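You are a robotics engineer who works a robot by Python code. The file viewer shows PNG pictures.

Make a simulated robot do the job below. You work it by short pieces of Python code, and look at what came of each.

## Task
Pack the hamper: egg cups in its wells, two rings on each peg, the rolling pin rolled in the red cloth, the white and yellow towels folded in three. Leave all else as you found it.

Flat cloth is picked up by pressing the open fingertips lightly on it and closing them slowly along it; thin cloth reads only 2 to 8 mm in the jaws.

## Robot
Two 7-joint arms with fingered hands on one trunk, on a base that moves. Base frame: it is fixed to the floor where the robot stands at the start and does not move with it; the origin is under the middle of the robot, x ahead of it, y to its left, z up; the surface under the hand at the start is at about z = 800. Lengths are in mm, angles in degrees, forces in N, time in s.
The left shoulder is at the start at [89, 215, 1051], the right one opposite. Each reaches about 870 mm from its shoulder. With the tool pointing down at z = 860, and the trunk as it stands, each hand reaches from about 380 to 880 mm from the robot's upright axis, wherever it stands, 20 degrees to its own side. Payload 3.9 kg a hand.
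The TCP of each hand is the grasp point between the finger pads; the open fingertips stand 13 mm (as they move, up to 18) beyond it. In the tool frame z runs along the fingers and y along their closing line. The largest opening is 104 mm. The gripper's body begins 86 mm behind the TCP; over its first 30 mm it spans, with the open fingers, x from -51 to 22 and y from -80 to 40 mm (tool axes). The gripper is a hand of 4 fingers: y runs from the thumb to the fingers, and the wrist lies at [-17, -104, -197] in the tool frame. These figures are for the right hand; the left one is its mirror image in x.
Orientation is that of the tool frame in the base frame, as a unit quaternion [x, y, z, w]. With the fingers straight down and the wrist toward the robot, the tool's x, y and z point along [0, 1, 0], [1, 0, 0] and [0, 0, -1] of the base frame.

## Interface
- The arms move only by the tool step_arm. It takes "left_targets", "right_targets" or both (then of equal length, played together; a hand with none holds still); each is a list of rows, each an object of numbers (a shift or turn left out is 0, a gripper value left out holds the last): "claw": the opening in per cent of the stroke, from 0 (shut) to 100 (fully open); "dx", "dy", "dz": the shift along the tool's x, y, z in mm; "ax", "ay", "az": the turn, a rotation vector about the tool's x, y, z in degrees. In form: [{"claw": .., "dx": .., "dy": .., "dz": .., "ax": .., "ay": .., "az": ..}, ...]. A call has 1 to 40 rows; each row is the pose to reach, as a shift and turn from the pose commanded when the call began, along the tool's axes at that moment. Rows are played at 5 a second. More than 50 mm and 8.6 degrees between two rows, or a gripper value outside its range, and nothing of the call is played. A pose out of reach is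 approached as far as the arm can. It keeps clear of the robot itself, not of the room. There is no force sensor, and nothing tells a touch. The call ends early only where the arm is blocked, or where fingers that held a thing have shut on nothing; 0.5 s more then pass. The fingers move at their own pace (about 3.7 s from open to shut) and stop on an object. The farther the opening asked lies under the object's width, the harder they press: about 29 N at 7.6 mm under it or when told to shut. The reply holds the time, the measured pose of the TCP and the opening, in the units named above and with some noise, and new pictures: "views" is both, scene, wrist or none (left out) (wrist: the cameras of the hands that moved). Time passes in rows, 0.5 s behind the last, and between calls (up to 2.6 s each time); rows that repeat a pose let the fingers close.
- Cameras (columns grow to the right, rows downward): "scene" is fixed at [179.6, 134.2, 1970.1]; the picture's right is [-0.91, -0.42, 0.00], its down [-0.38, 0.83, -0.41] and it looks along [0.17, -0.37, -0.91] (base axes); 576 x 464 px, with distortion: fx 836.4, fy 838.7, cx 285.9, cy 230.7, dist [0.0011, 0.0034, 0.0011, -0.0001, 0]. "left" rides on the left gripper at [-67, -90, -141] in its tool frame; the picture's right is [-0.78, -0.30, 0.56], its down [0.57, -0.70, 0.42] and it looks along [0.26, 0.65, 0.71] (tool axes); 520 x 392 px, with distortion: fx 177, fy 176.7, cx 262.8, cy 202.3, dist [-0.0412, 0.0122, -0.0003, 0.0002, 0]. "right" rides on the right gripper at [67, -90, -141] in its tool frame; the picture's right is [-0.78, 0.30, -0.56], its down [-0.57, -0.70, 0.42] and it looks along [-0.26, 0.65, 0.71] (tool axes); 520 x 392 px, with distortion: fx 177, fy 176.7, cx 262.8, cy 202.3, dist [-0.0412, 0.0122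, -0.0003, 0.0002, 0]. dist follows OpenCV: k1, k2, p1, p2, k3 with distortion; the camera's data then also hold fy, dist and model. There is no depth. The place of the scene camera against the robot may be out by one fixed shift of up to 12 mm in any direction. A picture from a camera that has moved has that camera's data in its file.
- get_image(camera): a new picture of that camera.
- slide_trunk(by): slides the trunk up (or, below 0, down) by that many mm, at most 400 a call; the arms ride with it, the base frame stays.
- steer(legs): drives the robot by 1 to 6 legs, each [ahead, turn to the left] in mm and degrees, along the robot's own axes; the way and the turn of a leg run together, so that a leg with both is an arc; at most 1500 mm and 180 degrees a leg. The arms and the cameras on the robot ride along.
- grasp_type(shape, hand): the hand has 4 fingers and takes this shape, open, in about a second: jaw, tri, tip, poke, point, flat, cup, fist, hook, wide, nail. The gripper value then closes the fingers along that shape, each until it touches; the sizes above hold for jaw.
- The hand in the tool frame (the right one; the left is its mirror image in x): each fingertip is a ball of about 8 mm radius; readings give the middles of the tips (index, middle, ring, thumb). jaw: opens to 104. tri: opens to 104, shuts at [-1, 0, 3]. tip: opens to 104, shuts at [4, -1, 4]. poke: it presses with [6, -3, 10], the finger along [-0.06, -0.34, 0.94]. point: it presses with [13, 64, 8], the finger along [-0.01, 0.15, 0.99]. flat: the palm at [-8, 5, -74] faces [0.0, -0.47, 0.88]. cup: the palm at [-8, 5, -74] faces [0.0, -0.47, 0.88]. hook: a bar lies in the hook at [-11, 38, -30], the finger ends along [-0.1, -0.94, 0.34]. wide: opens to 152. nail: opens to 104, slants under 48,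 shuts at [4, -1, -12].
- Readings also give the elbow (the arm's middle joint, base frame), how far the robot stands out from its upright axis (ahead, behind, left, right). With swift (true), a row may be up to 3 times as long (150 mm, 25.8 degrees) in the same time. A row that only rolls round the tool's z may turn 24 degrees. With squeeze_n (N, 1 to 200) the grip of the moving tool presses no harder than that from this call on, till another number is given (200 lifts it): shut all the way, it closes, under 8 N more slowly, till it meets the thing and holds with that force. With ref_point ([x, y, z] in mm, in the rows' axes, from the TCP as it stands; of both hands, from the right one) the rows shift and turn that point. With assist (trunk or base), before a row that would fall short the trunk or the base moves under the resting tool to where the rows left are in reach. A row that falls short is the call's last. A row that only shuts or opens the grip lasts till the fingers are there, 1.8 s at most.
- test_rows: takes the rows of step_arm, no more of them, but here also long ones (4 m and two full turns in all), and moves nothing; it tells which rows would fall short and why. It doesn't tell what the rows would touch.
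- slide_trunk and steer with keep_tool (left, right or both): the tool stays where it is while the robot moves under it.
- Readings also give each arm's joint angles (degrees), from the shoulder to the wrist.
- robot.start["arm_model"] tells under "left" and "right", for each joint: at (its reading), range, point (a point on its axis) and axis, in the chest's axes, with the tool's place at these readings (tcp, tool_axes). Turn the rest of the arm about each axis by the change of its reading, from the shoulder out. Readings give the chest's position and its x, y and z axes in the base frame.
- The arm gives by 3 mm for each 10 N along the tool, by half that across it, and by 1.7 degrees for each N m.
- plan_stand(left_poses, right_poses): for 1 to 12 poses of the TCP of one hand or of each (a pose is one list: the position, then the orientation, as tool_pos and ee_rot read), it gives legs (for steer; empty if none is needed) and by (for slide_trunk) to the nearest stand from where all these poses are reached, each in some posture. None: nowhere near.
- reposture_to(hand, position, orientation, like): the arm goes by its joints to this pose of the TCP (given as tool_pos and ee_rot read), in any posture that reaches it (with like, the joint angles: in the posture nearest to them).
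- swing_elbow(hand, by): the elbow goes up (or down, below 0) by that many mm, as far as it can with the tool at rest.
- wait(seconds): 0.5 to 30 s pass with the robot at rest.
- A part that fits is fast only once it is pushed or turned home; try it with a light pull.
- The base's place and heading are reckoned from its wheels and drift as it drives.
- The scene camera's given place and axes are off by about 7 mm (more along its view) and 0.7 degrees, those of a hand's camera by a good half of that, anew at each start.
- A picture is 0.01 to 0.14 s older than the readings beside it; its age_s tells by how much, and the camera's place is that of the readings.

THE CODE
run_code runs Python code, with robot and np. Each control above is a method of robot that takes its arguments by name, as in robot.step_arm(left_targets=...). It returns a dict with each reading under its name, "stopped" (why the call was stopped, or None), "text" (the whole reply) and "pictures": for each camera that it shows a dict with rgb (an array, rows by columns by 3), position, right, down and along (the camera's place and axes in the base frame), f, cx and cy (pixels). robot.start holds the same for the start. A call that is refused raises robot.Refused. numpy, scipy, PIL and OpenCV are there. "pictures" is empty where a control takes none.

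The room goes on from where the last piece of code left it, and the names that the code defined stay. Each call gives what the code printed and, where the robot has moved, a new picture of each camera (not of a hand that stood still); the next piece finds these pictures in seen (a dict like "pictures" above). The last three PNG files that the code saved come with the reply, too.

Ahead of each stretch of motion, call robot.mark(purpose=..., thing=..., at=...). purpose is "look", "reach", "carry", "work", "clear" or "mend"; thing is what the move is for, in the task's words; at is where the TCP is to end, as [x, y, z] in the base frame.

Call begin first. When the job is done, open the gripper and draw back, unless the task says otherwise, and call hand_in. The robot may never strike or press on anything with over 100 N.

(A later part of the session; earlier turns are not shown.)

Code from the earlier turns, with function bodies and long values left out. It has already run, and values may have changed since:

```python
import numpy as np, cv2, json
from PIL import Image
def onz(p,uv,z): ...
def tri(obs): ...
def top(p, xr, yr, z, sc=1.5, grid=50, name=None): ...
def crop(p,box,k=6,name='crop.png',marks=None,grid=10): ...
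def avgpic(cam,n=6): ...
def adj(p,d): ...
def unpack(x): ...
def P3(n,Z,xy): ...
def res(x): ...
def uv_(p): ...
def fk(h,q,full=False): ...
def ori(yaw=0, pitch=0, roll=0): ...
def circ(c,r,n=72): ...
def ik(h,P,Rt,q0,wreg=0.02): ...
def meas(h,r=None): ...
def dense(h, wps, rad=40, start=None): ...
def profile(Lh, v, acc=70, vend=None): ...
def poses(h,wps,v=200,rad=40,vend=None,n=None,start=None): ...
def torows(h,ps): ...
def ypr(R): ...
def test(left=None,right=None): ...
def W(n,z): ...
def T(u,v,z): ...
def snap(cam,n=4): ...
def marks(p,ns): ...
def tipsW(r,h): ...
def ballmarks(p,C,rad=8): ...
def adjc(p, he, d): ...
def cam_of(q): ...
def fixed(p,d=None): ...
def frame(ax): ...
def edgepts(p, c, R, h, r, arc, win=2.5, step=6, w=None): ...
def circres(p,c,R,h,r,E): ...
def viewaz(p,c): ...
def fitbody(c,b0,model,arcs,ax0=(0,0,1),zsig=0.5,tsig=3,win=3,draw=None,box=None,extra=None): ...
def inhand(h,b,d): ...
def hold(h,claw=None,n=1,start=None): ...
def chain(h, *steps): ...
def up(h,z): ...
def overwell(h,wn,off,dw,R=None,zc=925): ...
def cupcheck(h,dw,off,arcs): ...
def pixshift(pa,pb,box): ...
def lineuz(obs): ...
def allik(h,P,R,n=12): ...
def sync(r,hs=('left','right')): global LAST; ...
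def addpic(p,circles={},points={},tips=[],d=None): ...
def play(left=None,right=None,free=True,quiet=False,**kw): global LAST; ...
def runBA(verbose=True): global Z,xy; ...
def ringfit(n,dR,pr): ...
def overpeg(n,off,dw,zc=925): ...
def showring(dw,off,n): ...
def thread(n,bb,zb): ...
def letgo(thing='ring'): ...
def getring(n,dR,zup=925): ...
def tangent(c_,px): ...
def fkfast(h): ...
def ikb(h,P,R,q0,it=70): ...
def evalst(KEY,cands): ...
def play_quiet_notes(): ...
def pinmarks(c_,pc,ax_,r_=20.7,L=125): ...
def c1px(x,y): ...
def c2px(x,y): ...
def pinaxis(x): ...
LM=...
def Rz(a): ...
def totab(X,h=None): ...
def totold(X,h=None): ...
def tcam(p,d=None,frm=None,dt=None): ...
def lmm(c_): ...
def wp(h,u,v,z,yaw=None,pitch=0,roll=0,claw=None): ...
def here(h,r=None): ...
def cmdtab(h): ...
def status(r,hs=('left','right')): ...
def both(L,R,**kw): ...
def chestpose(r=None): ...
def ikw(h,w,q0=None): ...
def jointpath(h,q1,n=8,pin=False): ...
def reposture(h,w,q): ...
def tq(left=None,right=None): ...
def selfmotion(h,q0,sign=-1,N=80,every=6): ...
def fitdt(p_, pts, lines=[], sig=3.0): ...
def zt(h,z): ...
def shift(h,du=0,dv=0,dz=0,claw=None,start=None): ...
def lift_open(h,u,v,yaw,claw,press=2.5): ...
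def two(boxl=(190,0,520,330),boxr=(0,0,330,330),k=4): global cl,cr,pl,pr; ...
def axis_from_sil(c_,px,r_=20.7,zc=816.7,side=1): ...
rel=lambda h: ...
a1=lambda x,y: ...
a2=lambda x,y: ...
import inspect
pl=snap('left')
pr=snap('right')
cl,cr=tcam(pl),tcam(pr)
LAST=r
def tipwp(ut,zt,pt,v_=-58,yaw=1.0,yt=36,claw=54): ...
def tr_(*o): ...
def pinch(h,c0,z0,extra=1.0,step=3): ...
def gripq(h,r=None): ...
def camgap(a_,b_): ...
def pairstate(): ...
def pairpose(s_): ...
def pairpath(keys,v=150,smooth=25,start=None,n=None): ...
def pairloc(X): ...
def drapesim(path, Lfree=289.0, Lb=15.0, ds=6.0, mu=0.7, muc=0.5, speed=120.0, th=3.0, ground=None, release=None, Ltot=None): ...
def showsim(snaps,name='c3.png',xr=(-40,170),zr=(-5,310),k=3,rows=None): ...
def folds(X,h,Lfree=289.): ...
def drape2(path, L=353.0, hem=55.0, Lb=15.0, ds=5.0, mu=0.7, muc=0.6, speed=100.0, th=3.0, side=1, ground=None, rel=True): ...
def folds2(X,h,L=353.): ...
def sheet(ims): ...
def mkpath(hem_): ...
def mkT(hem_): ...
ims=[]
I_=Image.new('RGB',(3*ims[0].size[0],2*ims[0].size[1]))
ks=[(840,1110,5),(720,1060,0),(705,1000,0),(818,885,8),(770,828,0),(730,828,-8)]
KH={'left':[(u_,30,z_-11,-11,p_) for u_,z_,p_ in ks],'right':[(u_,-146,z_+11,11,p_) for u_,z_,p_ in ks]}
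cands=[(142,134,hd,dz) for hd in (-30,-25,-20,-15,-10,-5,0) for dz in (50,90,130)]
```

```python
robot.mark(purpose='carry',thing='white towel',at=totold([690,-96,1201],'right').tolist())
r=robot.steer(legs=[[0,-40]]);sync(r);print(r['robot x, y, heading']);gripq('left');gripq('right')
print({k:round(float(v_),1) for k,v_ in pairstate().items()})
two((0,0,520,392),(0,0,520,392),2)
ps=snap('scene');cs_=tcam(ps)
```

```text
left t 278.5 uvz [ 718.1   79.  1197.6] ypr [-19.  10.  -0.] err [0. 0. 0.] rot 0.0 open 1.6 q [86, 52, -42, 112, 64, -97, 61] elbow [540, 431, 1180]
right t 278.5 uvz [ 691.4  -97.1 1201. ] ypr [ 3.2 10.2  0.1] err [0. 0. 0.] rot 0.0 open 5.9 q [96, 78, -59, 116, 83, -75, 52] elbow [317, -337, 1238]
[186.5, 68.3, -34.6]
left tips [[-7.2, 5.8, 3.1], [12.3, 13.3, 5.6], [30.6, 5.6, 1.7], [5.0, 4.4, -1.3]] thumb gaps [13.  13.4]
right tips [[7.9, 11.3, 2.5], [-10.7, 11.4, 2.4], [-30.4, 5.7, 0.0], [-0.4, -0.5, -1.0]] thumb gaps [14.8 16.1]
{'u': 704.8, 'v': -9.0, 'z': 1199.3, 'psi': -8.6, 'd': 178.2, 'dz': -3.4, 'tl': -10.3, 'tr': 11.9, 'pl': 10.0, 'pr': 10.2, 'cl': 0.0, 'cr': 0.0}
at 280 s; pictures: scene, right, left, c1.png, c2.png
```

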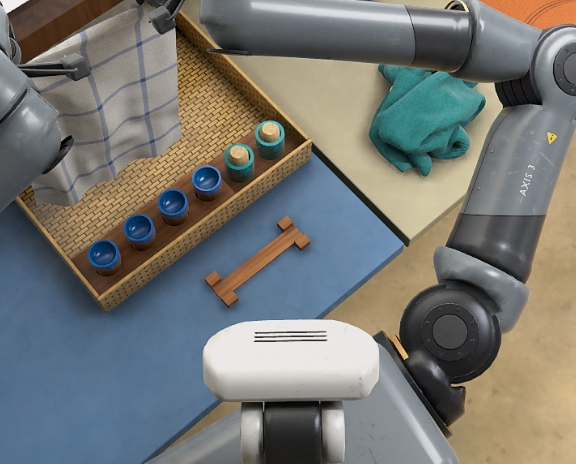

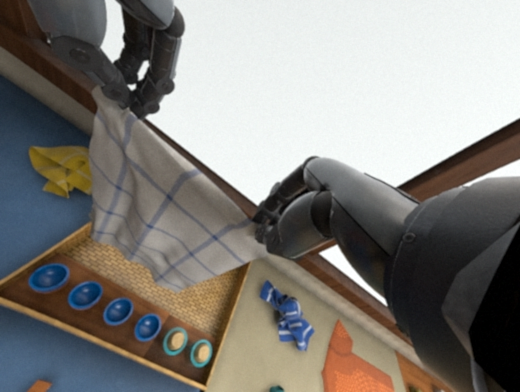

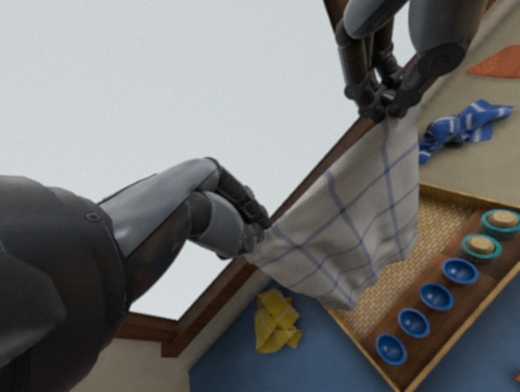

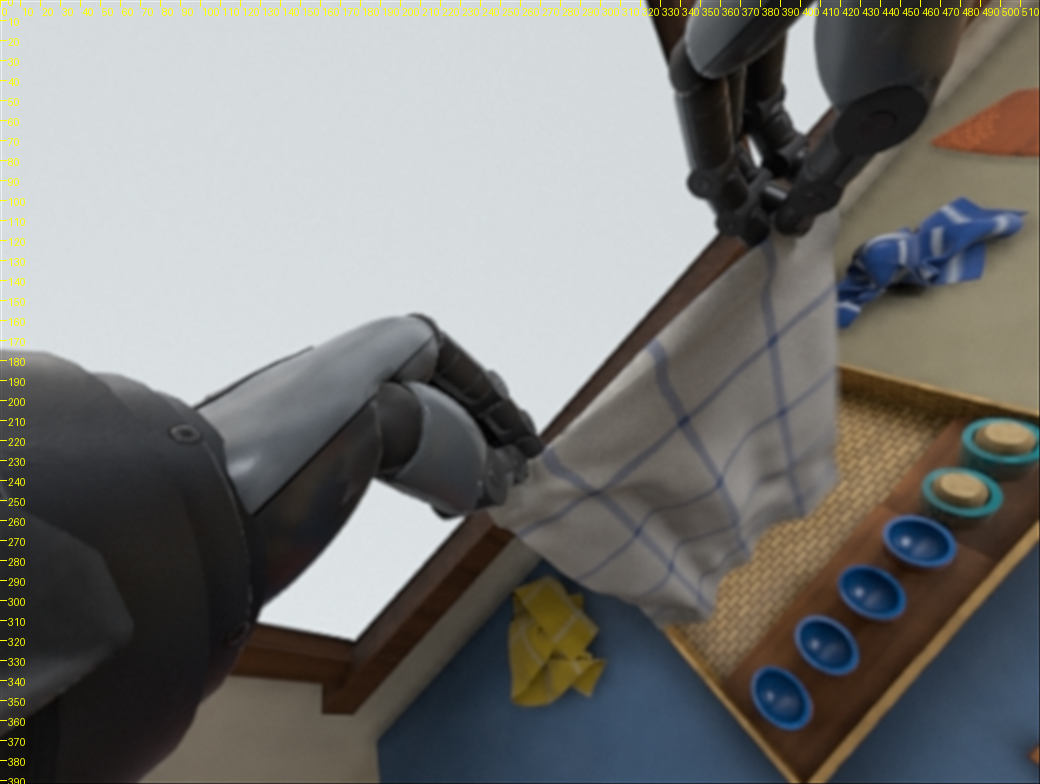

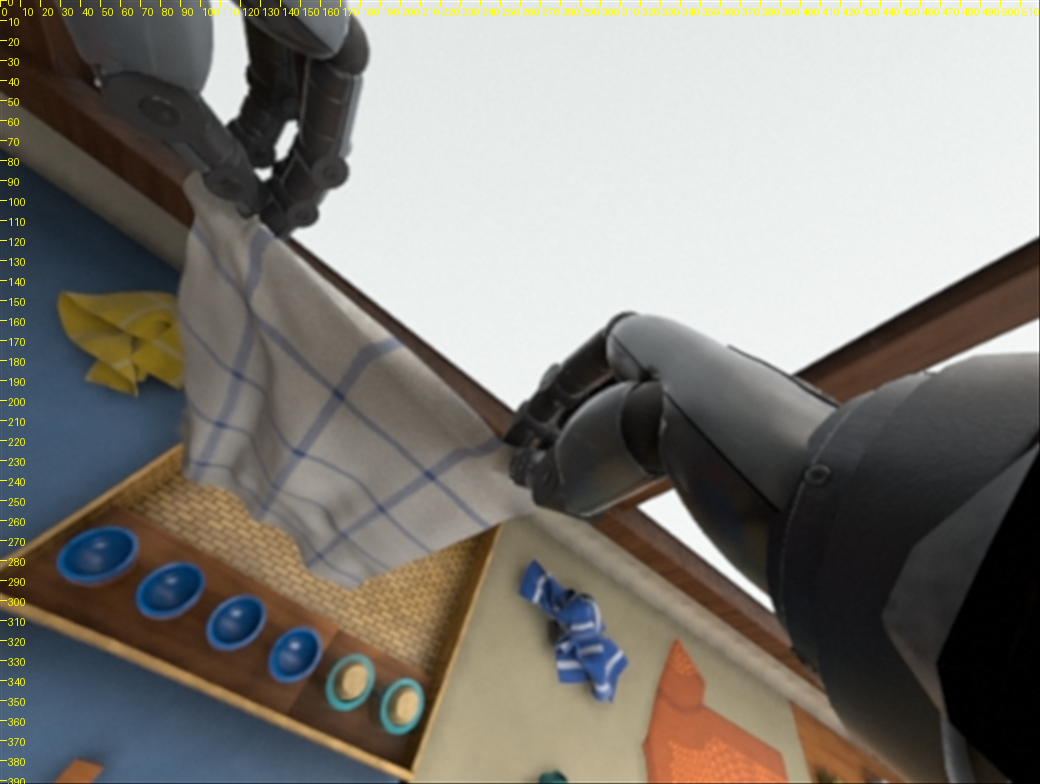

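```python
VW11=(pl,pr)
obsR={'k1':(49,277),'k2':(85,295),'k3':(118,311),'p1':(176,340),'p2':(201.5,353)}
obsL={'k1':(391,349),'k2':(413.5,322.5),'k3':(436,296),'p1':(481,245),'p2':(502.5,219)}
for k_ in obsR:
    print(k_,(onz(cr,obsR[k_],LM[k_][2])[0]-LM[k_]).round(1),(onz(cl,obsL[k_],LM[k_][2])[0]-LM[k_]).round(1),(tri([(cr,obsR[k_]),(cl,obsL[k_])])[0]-LM[k_]).round(1))
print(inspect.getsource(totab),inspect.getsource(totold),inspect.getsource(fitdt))
```

```text
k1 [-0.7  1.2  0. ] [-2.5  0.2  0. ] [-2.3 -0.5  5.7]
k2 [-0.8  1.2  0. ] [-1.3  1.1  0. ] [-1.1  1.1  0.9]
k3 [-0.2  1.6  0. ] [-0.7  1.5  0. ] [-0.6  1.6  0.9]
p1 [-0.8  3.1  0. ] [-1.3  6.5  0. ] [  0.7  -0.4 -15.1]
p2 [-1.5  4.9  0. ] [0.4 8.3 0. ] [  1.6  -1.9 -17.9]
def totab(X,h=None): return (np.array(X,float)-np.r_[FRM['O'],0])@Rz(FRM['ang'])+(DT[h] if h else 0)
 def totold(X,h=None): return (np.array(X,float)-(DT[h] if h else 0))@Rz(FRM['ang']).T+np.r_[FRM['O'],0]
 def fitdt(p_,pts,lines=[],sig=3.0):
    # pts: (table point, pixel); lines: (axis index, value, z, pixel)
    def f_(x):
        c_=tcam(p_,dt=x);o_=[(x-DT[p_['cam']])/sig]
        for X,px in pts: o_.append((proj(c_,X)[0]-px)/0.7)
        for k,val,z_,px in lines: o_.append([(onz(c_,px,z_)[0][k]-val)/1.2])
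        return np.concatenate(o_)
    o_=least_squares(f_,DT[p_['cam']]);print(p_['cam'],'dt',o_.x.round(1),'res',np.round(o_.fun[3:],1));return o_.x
at 280 s; pictures: none, as the robot has not moved
```

```python
B_=815.;Z0_=810.
def kk(x,z,**k): return dict(u=B_-x,z=z+Z0_,**k)
P1=pairpath([dict(u=800,v=-58,z=1150,psi=0,dz=-21,d=173,p=6,tl=-11,tr=11),dict(u=845,v=-61,z=1110,p=5)],v=120,smooth=30)
st_={**pairstate(),**dict(u=845,v=-61,z=1110,psi=0,dz=-21,d=173,pl=5,pr=5,tl=-11,tr=11)}
P2=pairpath([kk(-12,284),kk(40,260,p=2),kk(90,251,p=0),kk(108,191),kk(97,181),kk(60,153)],v=90,smooth=10,start=st_)
PP_={h:P1[h]+P1[h][-1:]*2+P2[h] for h in P1}
print(len(PP_['left']),tq(**PP_),min(camgap(a_,b_)[0] for a_,b_ in zip(PP_['left'],PP_['right'])))
robot.mark(purpose='work',thing='white towel',at=PP_['right'][-1][0].tolist())
r=play(**PP_,free=False);gripq('left');gripq('right')
two((230,100,490,360),(30,100,290,360),4)
ps=snap('scene');cs_=tcam(ps);crop(ps,(20,20,280,280),4,'c3.png')
```

```text
29 every row is in reach 82.0
left t 286.8 uvz [755.2  26.1 952.3] ypr [-11.    0.1   0.1] err [ 0.2  0.6 -0.2] rot 0.1 open 1.6 q [72, 40, -63, 104, 46, -86, 74] elbow [551, 394, 1082]
right t 286.8 uvz [ 754.8 -146.8  973. ] ypr [11.1 -0.1  0.1] err [-0.2  0.7 -0.5] rot 0.1 open 5.9 q [77, 71, -70, 106, 75, -57, 37] elbow [345, -342, 1160]
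left tips [[-7.2, 5.8, 3.1], [12.3, 13.3, 5.6], [30.6, 5.6, 1.7], [5.0, 4.4, -1.3]] thumb gaps [13.  13.4]
right tips [[7.9, 11.3, 2.5], [-10.7, 11.4, 2.4], [-30.4, 5.7, 0.0], [-0.4, -0.5, -1.0]] thumb gaps [14.8 16.1]
at 287 s; pictures: scene, right, left, c1.png, c2.png, c3.png
```

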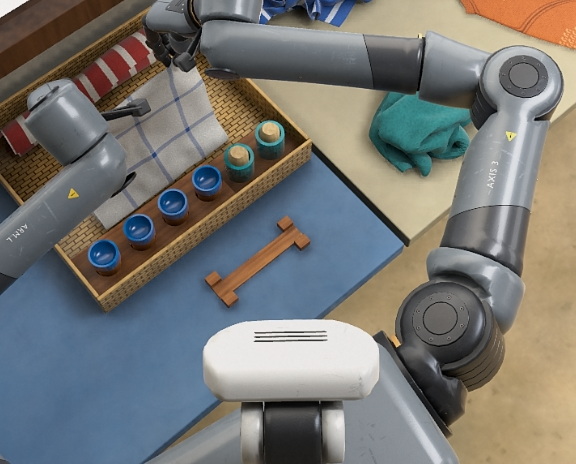

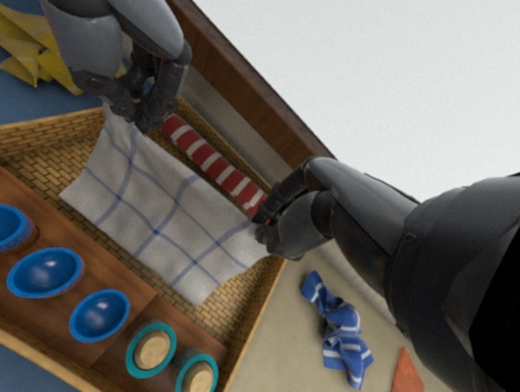

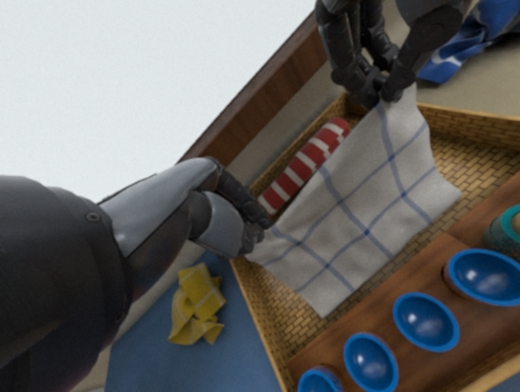

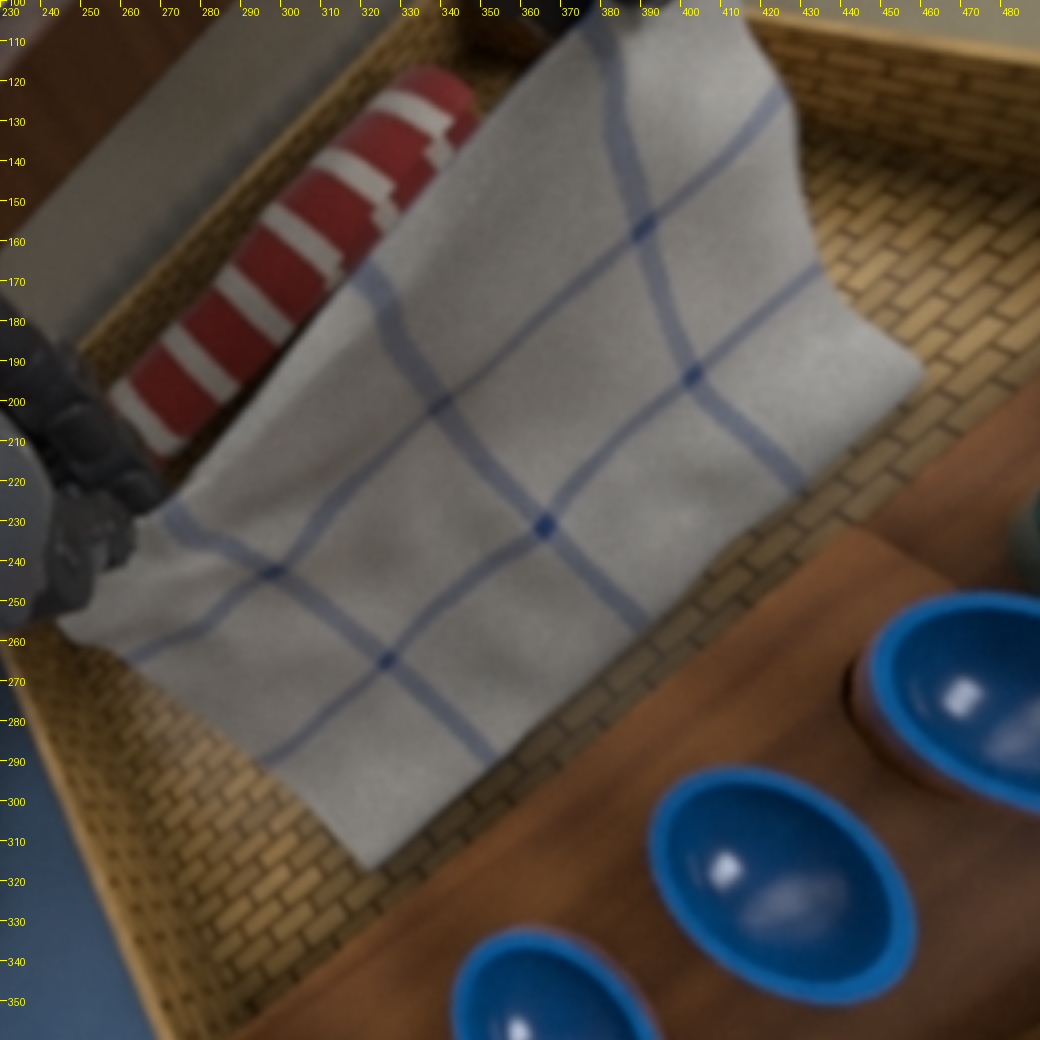

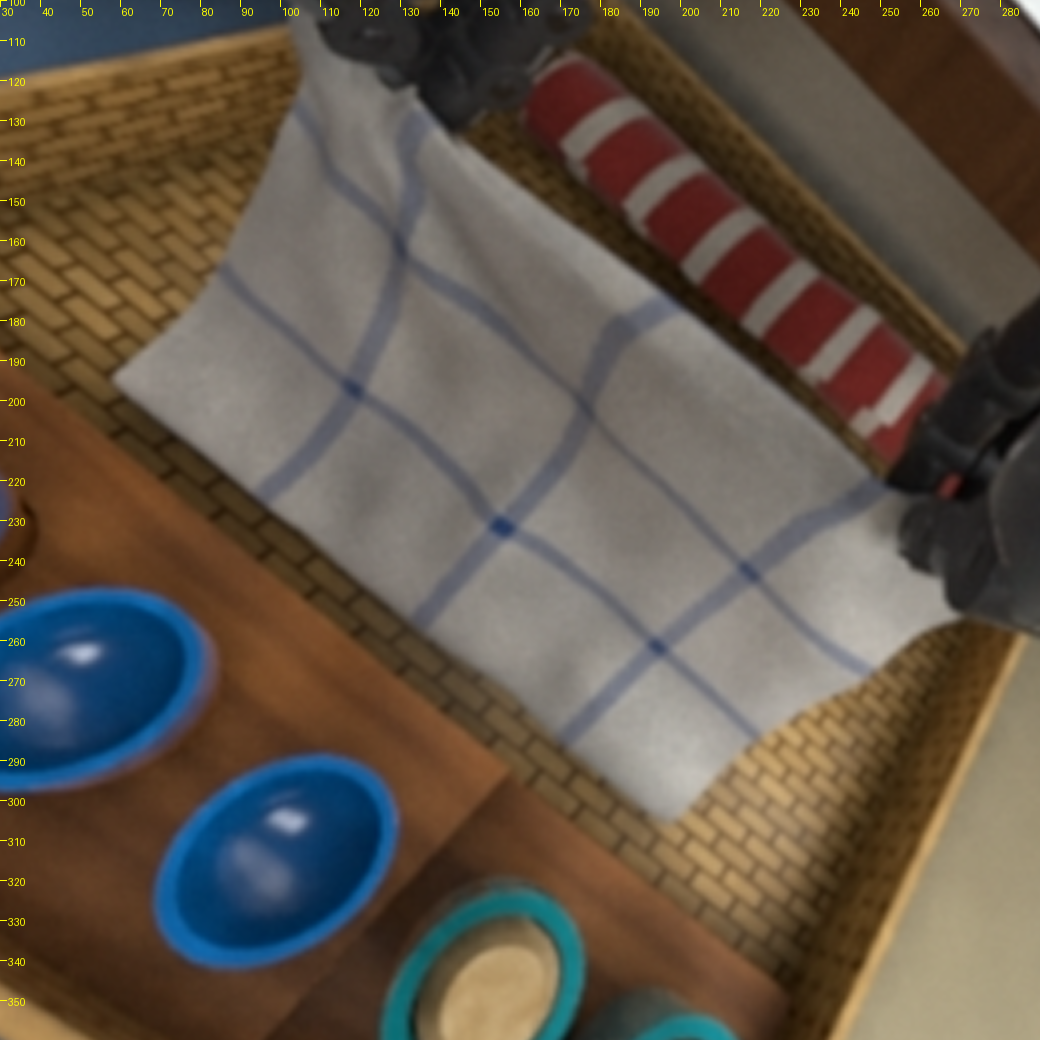

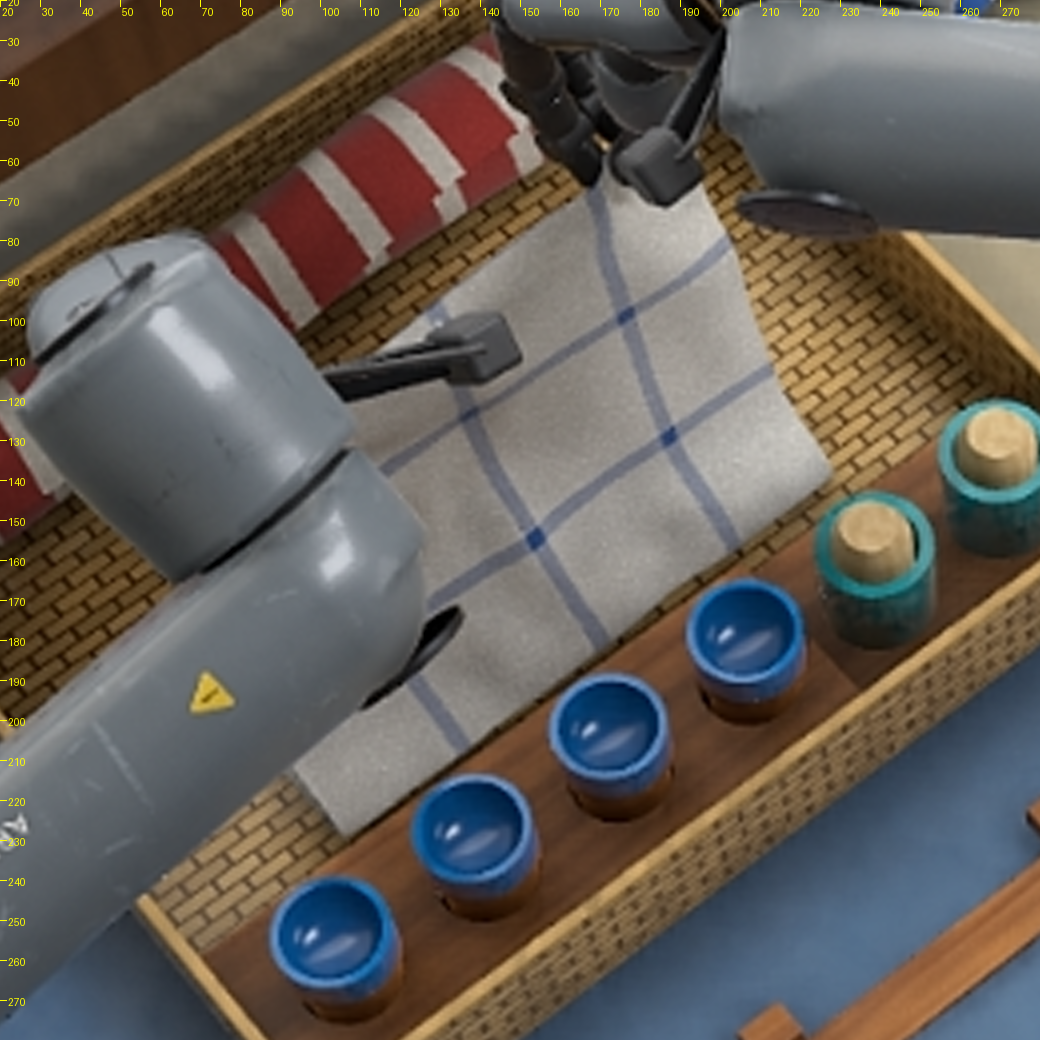

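```python
G={'L2':((298,243),(130.5,162)),'L3':((327,265),(118.5,197)),'Lf':((353.5,290),(95.5,225)),
'M2':((339.5,201),(176.5,202)),'M3':((366,231),(155.5,231.5)),'Mf':((391,257),(134.5,256.5)),
'R2':((391,157),(217.5,242.5)),'R3':((403.5,193.5),(194,261.5)),'Rf':((430.5,222.5),(171,286)),
'cL':((322.5,317.5),(58,194.5)),'cR':((461,192),(197,306))}
for k_,(a_,b_) in G.items():
    X_,e_=tri([(cl,a_),(cr,b_)]);print(k_,X_.round(1),'x',round(B_-X_[0],1),round(e_[0],1))
print(onz(cs_,[(106.5,229),(228,138),(171,182)],810).round(1))
for Lb_ in (12,16,20):
    sn,h_=drape2(mkT(56)[:7],hem=56,Lb=Lb_,side=-1,rel=False);X=sn[-1];s_=h_*np.arange(len(X))
    print(Lb_,folds2(X,h_),[(round(np.interp(q_,s_,X[:,0])),round(np.interp(q_,s_,X[:,1])+801)) for q_ in (111,180,225,249)])
```

```text
L2 [745.5   9.8 908.3] x 69.5 0.1
L3 [727.4   8.8 841.8] x 87.6 0.1
Lf [692.2   8.2 799.1] x 122.8 0.3
M2 [750.5 -56.5 903.5] x 64.5 0.4
M3 [725.9 -58.3 843.1] x 89.1 0.5
Mf [693.7 -59.5 796.6] x 121.3 0.4
R2 [ 747.  -127.   903.5] x 68.0 0.0
R3 [ 731.1 -126.3  837.2] x 83.9 0.5
Rf [ 695.1 -128.5  791.9] x 119.9 0.4
cL [689.7  64.9 807.7] x 125.3 0.4
cR [ 696.  -177.5  802.6] x 119.0 1.5
[[ 687.7   63.8  810. ]
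 [ 691.4 -175.7  810. ]
 [ 687.8  -58.9  810. ]]
12 edge -1 | f1 s 124 x 121 | f2 s 298 x 60 | top edge 62 | H 165 [(71, 911), (90, 845), (120, 812), (103, 802)]
16 edge -1 | f1 s 129 x 123 | f2 s 298 x 60 | top edge 62 | H 165 [(72, 911), (97, 847), (123, 812), (103, 802)]
20 edge -1 | f1 s 134 x 124 | f2 s 298 x 60 | top edge 61 | H 165 [(73, 911), (102, 850), (123, 812), (103, 802)]
at 287 s; pictures: none, as the robot has not moved
```

```python
P1=pairpath([dict(u=770,z=1030),dict(u=825,z=1115,p=4),dict(u=868,z=1122,p=6)],v=150,smooth=40)
st_={**pairstate(),**dict(u=868,z=1122,pl=6,pr=6)}
P2=pairpath([dict(u=866,z=1107),dict(u=852,z=1094),dict(u=805,z=1062,p=2),dict(u=700,z=958,p=0),dict(u=672,z=935),dict(u=622,z=900,dz=-6,psi=-4)],v=110,smooth=14,start=st_)
PP_={h:P1[h]+P1[h][-1:]*2+P2[h] for h in P1}
print(len(PP_['left']),tq(**PP_),min(camgap(a_,b_)[0] for a_,b_ in zip(PP_['left'],PP_['right'])))
robot.mark(purpose='work',thing='white towel',at=PP_['right'][-1][0].tolist())
r=play(**PP_,free=False);gripq('left');gripq('right')
two((200,60,460,320),(60,60,320,320),4)
ps=snap('scene');cs_=tcam(ps);crop(ps,(20,20,280,280),4,'c3.png')
```

```text
30 every row is in reach 79.0
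left t 293.7 uvz [628.4  25.5 896.5] ypr [-14.7  -0.   -0.1] err [ 0.3  0.3 -0.5] rot 0.3 open 1.6 q [64, 42, -69, 127, 37, -92, 87] elbow [536, 418, 1046]
right t 293.7 uvz [ 615.9 -146.6  902.5] ypr [7.2 0.2 0. ] err [-0.1  0.7 -0.5] rot 0.3 open 5.9 q [62, 93, -73, 137, 54, -49, 59] elbow [239, -380, 1168]
left tips [[-7.2, 5.8, 3.1], [11.4, 14.1, 5.3], [30.6, 5.6, 1.7], [5.0, 4.4, -1.3]] thumb gaps [13.  13.4]
right tips [[7.9, 11.3, 2.5], [-10.7, 11.4, 2.4], [-30.4, 5.7, 0.0], [-0.4, -0.5, -1.0]] thumb gaps [14.8 16.1]
at 294 s; pictures: scene, right, left, c1.png, c2.png, c3.png
```

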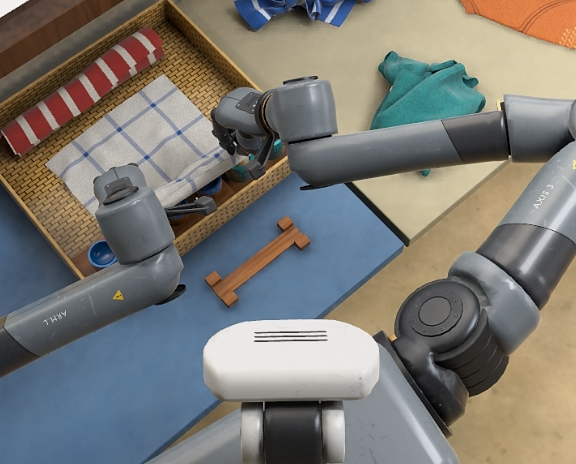

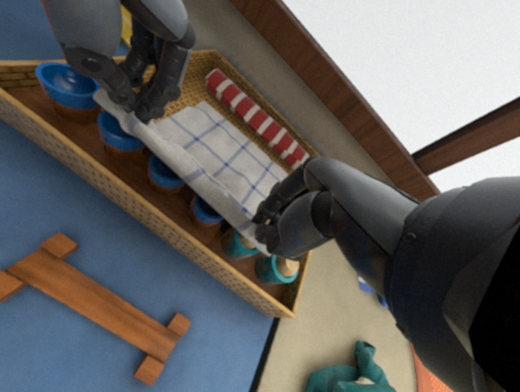

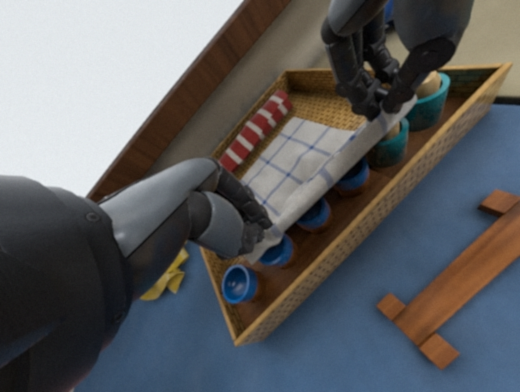

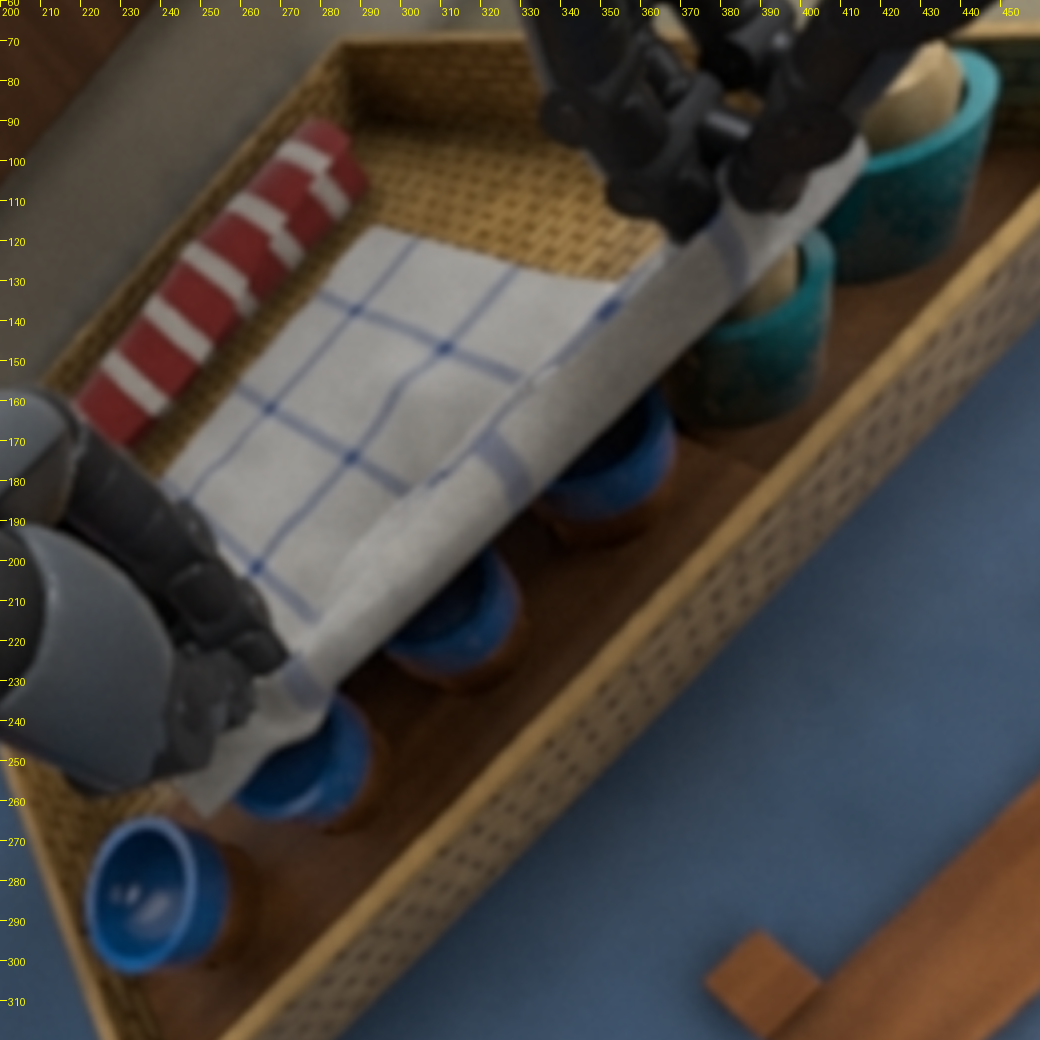

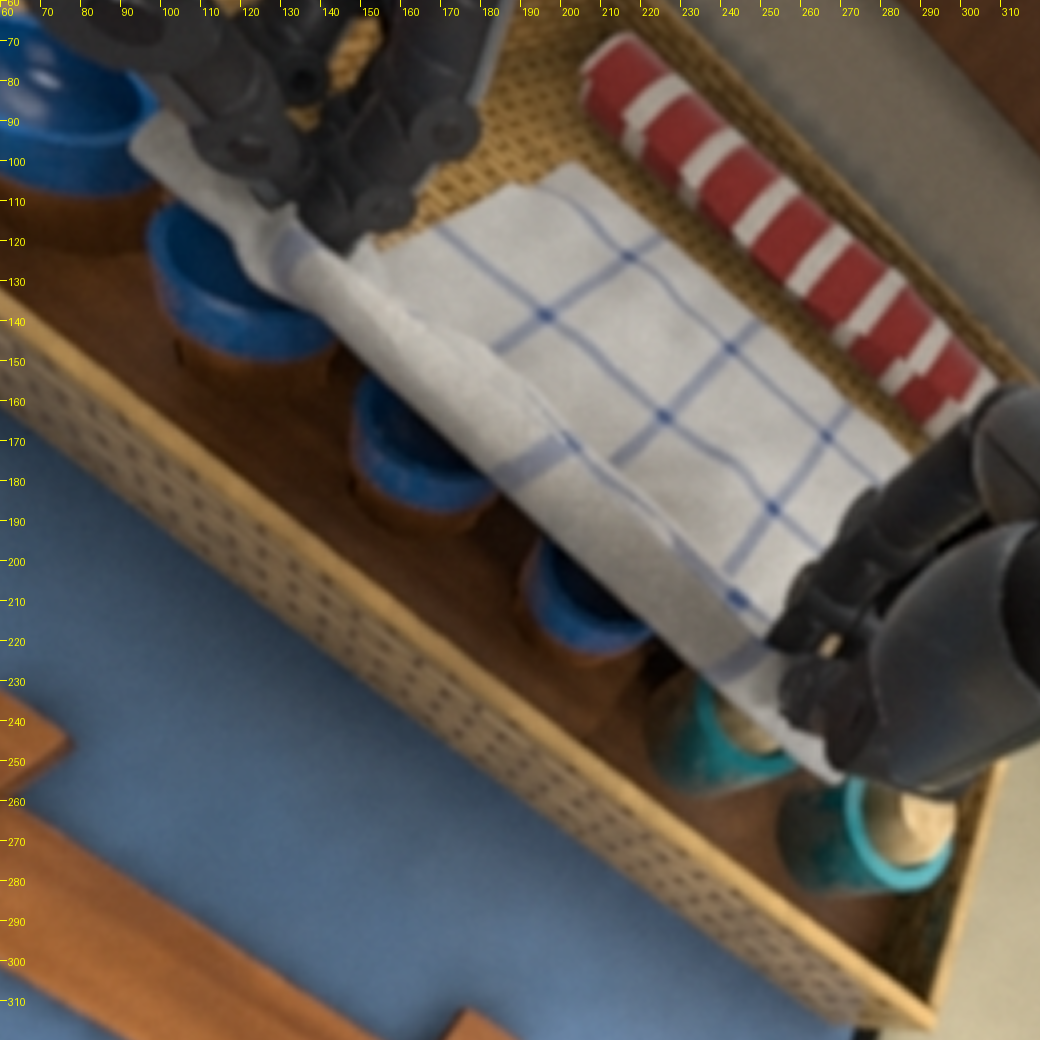

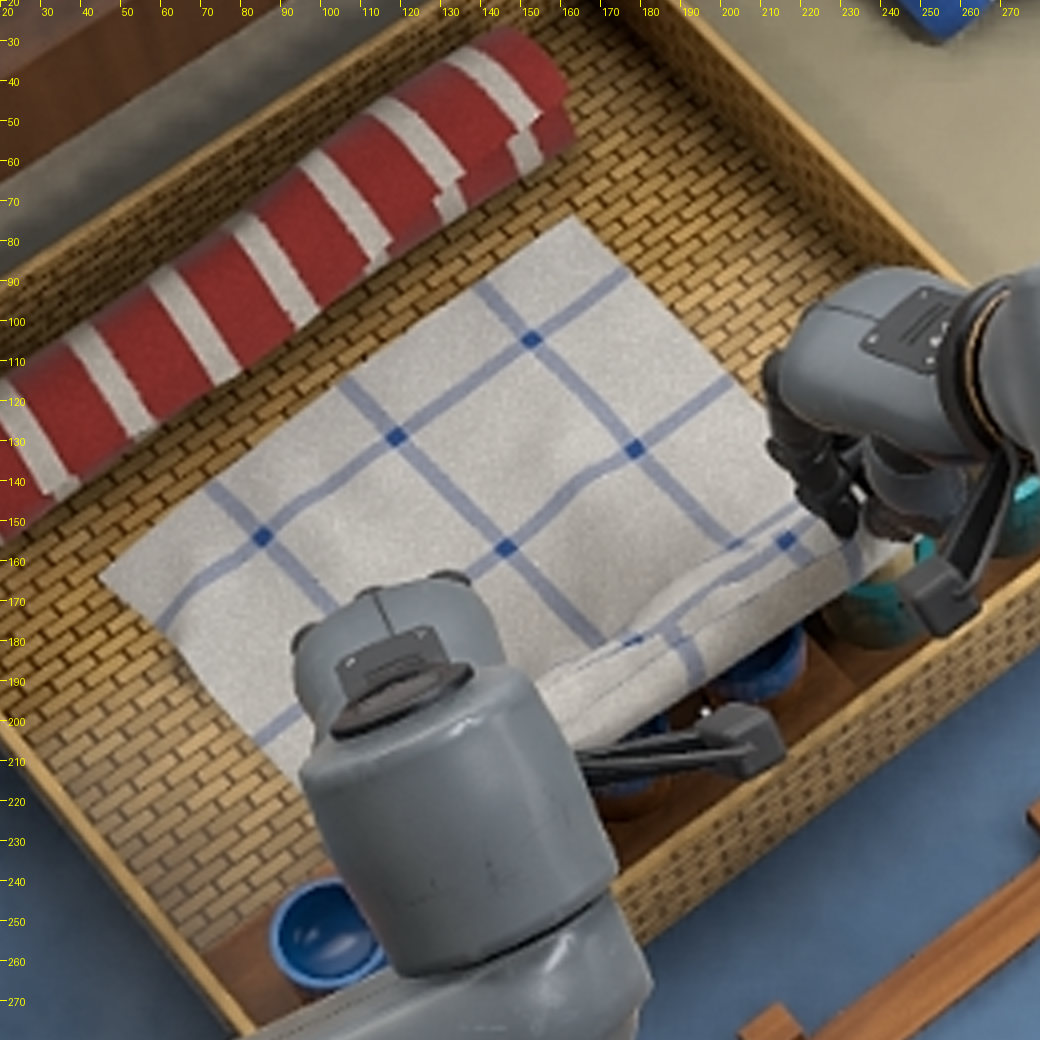

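```python
top(cs_,(590,950),(-270,150),803,2.5,name='c3.png')
pts_={'A':(44.5,164),'D':(163,73.5),'L5':(85.7,154),'M5':(119,129),'R5':(152.7,104.7),'M4':(146.3,156.7),'R4':(178.6,132),'eR5':(177,86.5),'eR4':(203,114),'eL4':(83,206),'eL5':(59.5,177),'Mb':(106,114),'Lb':(72,140.5),'Rb':(139.5,90)}
for k_,px in pts_.items(): print(k_,onz(cs_,px,803)[0].round(1))
for k_,(a_,b_,c_) in {'M5':((267.5,162),(243,147),(119,129)),'M4':((288,174.3),(226,164),(146.3,156.7)),'R4':((311,147),(253,187),(178.6,132)),'R5':((289,137.5),(266.5,169),(152.7,104.7))}.items():
    print(k_,tri([(cl,a_),(cr,b_)])[0].round(1),tri([(cl,a_),(cr,b_),(cs_,c_)])[0].round(1),onz(cl,a_,803)[0].round(1),onz(cr,b_,803)[0].round(1))
print('L4',tri([(cl,(264,201.5)),(cr,(196.5,138.7))])[0].round(1))
```

```text
A [846.8  71.6 803. ]
D [ 861.5 -173.8  803. ]
L5 [819.3  11.9 803. ]
M5 [822.3 -55.3 803. ]
R5 [ 823.8 -124.1  803. ]
M4 [752.7 -58.2 803. ]
R4 [ 755.3 -124.7  803. ]
eR5 [ 826.  -175.8  803. ]
eR4 [ 756.3 -175.5  803. ]
eL4 [746.6  67.8 803. ]
eL5 [812.2  66.7 803. ]
Mb [859.  -55.9 803. ]
Lb [853.9  14.3 803. ]
Rb [ 860.8 -124.8  803. ]
M5 [832.4 -53.5 793.6] [823.5 -54.2 800.7] [818.9 -51.8 803. ] [821.9 -54.9 803. ]
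M4 [757.1 -56.7 796.5] [753.8 -57.3 800.2] [750.2 -55.5 803. ] [751.2 -57.6 803. ]
R4 [ 763.2 -124.2  793.6] [ 758.3 -123.9  798.4] [ 753.8 -120.   803. ] [ 754.  -123.1  803. ]
R5 [ 834.1 -123.8  792.9] [ 826.7 -123.3  798.7] [ 820.2 -119.1  803. ] [ 822.4 -122.7  803. ]
L4 [753.4  11.3 798.2]
at 294 s; pictures: c3.png
```

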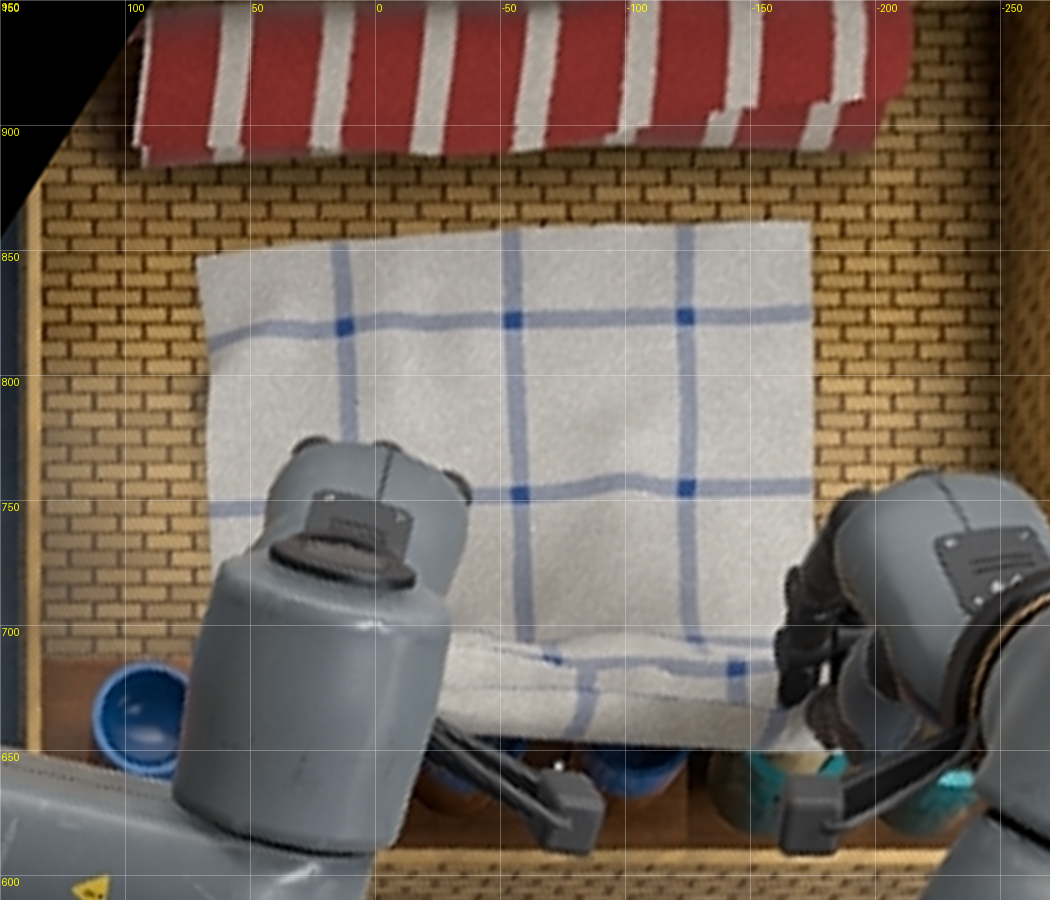

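```python
robot.mark(purpose='reach',thing='white towel',at=totold([745,-145,816],'right').tolist())
PP_={}
for h,(u_,v_,yw,zc) in {'left':(738,37.5,-7.5,814.),'right':(745.5,-145,12.5,817.)}.items():
    u0,v0,z0=cmdtab(h)
    PP_[h]=chain(h,('claw',15,2),('go',[wp(h,u0+4,v0,z0+14,claw=30)],dict(n=2)),('go',[wp(h,u_-15,v_,905,yw,0,claw=45),wp(h,u_,v_,850,yw,0,claw=45),wp(h,u_,v_,zc+5,yw,0,claw=45)],dict(n=8,rad=25)),('go',[wp(h,u_,v_,zc-1,yw,0)],dict(n=2)))
print(len(PP_['left']),tq(**PP_),min(camgap(a_,b_)[0] for a_,b_ in zip(PP_['left'],PP_['right'])))
r=play(**PP_,free=False)
two((200,100,460,360),(60,100,320,360),4)
ps=snap('scene');cs_=tcam(ps);crop(ps,(20,20,280,280),4,'c3.png')
```

```text
14 every row is in reach 79.0
left t 297.7 uvz [738.1  37.2 813.7] ypr [-7.4  0.1 -0.2] err [ 0.1 -0.3  0.7] rot 0.3 open 45.2 q [61, 38, -74, 103, 32, -78, 84] elbow [532, 406, 1024]
right t 297.7 uvz [ 745.9 -143.8  818.1] ypr [12.5  0.3 -0.1] err [0.4 1.2 2.1] rot 0.4 open 46.0 q [63, 66, -78, 104, 55, -42, 44] elbow [346, -342, 1096]
at 298 s; pictures: scene, right, left, c1.png, c2.png, c3.png
```

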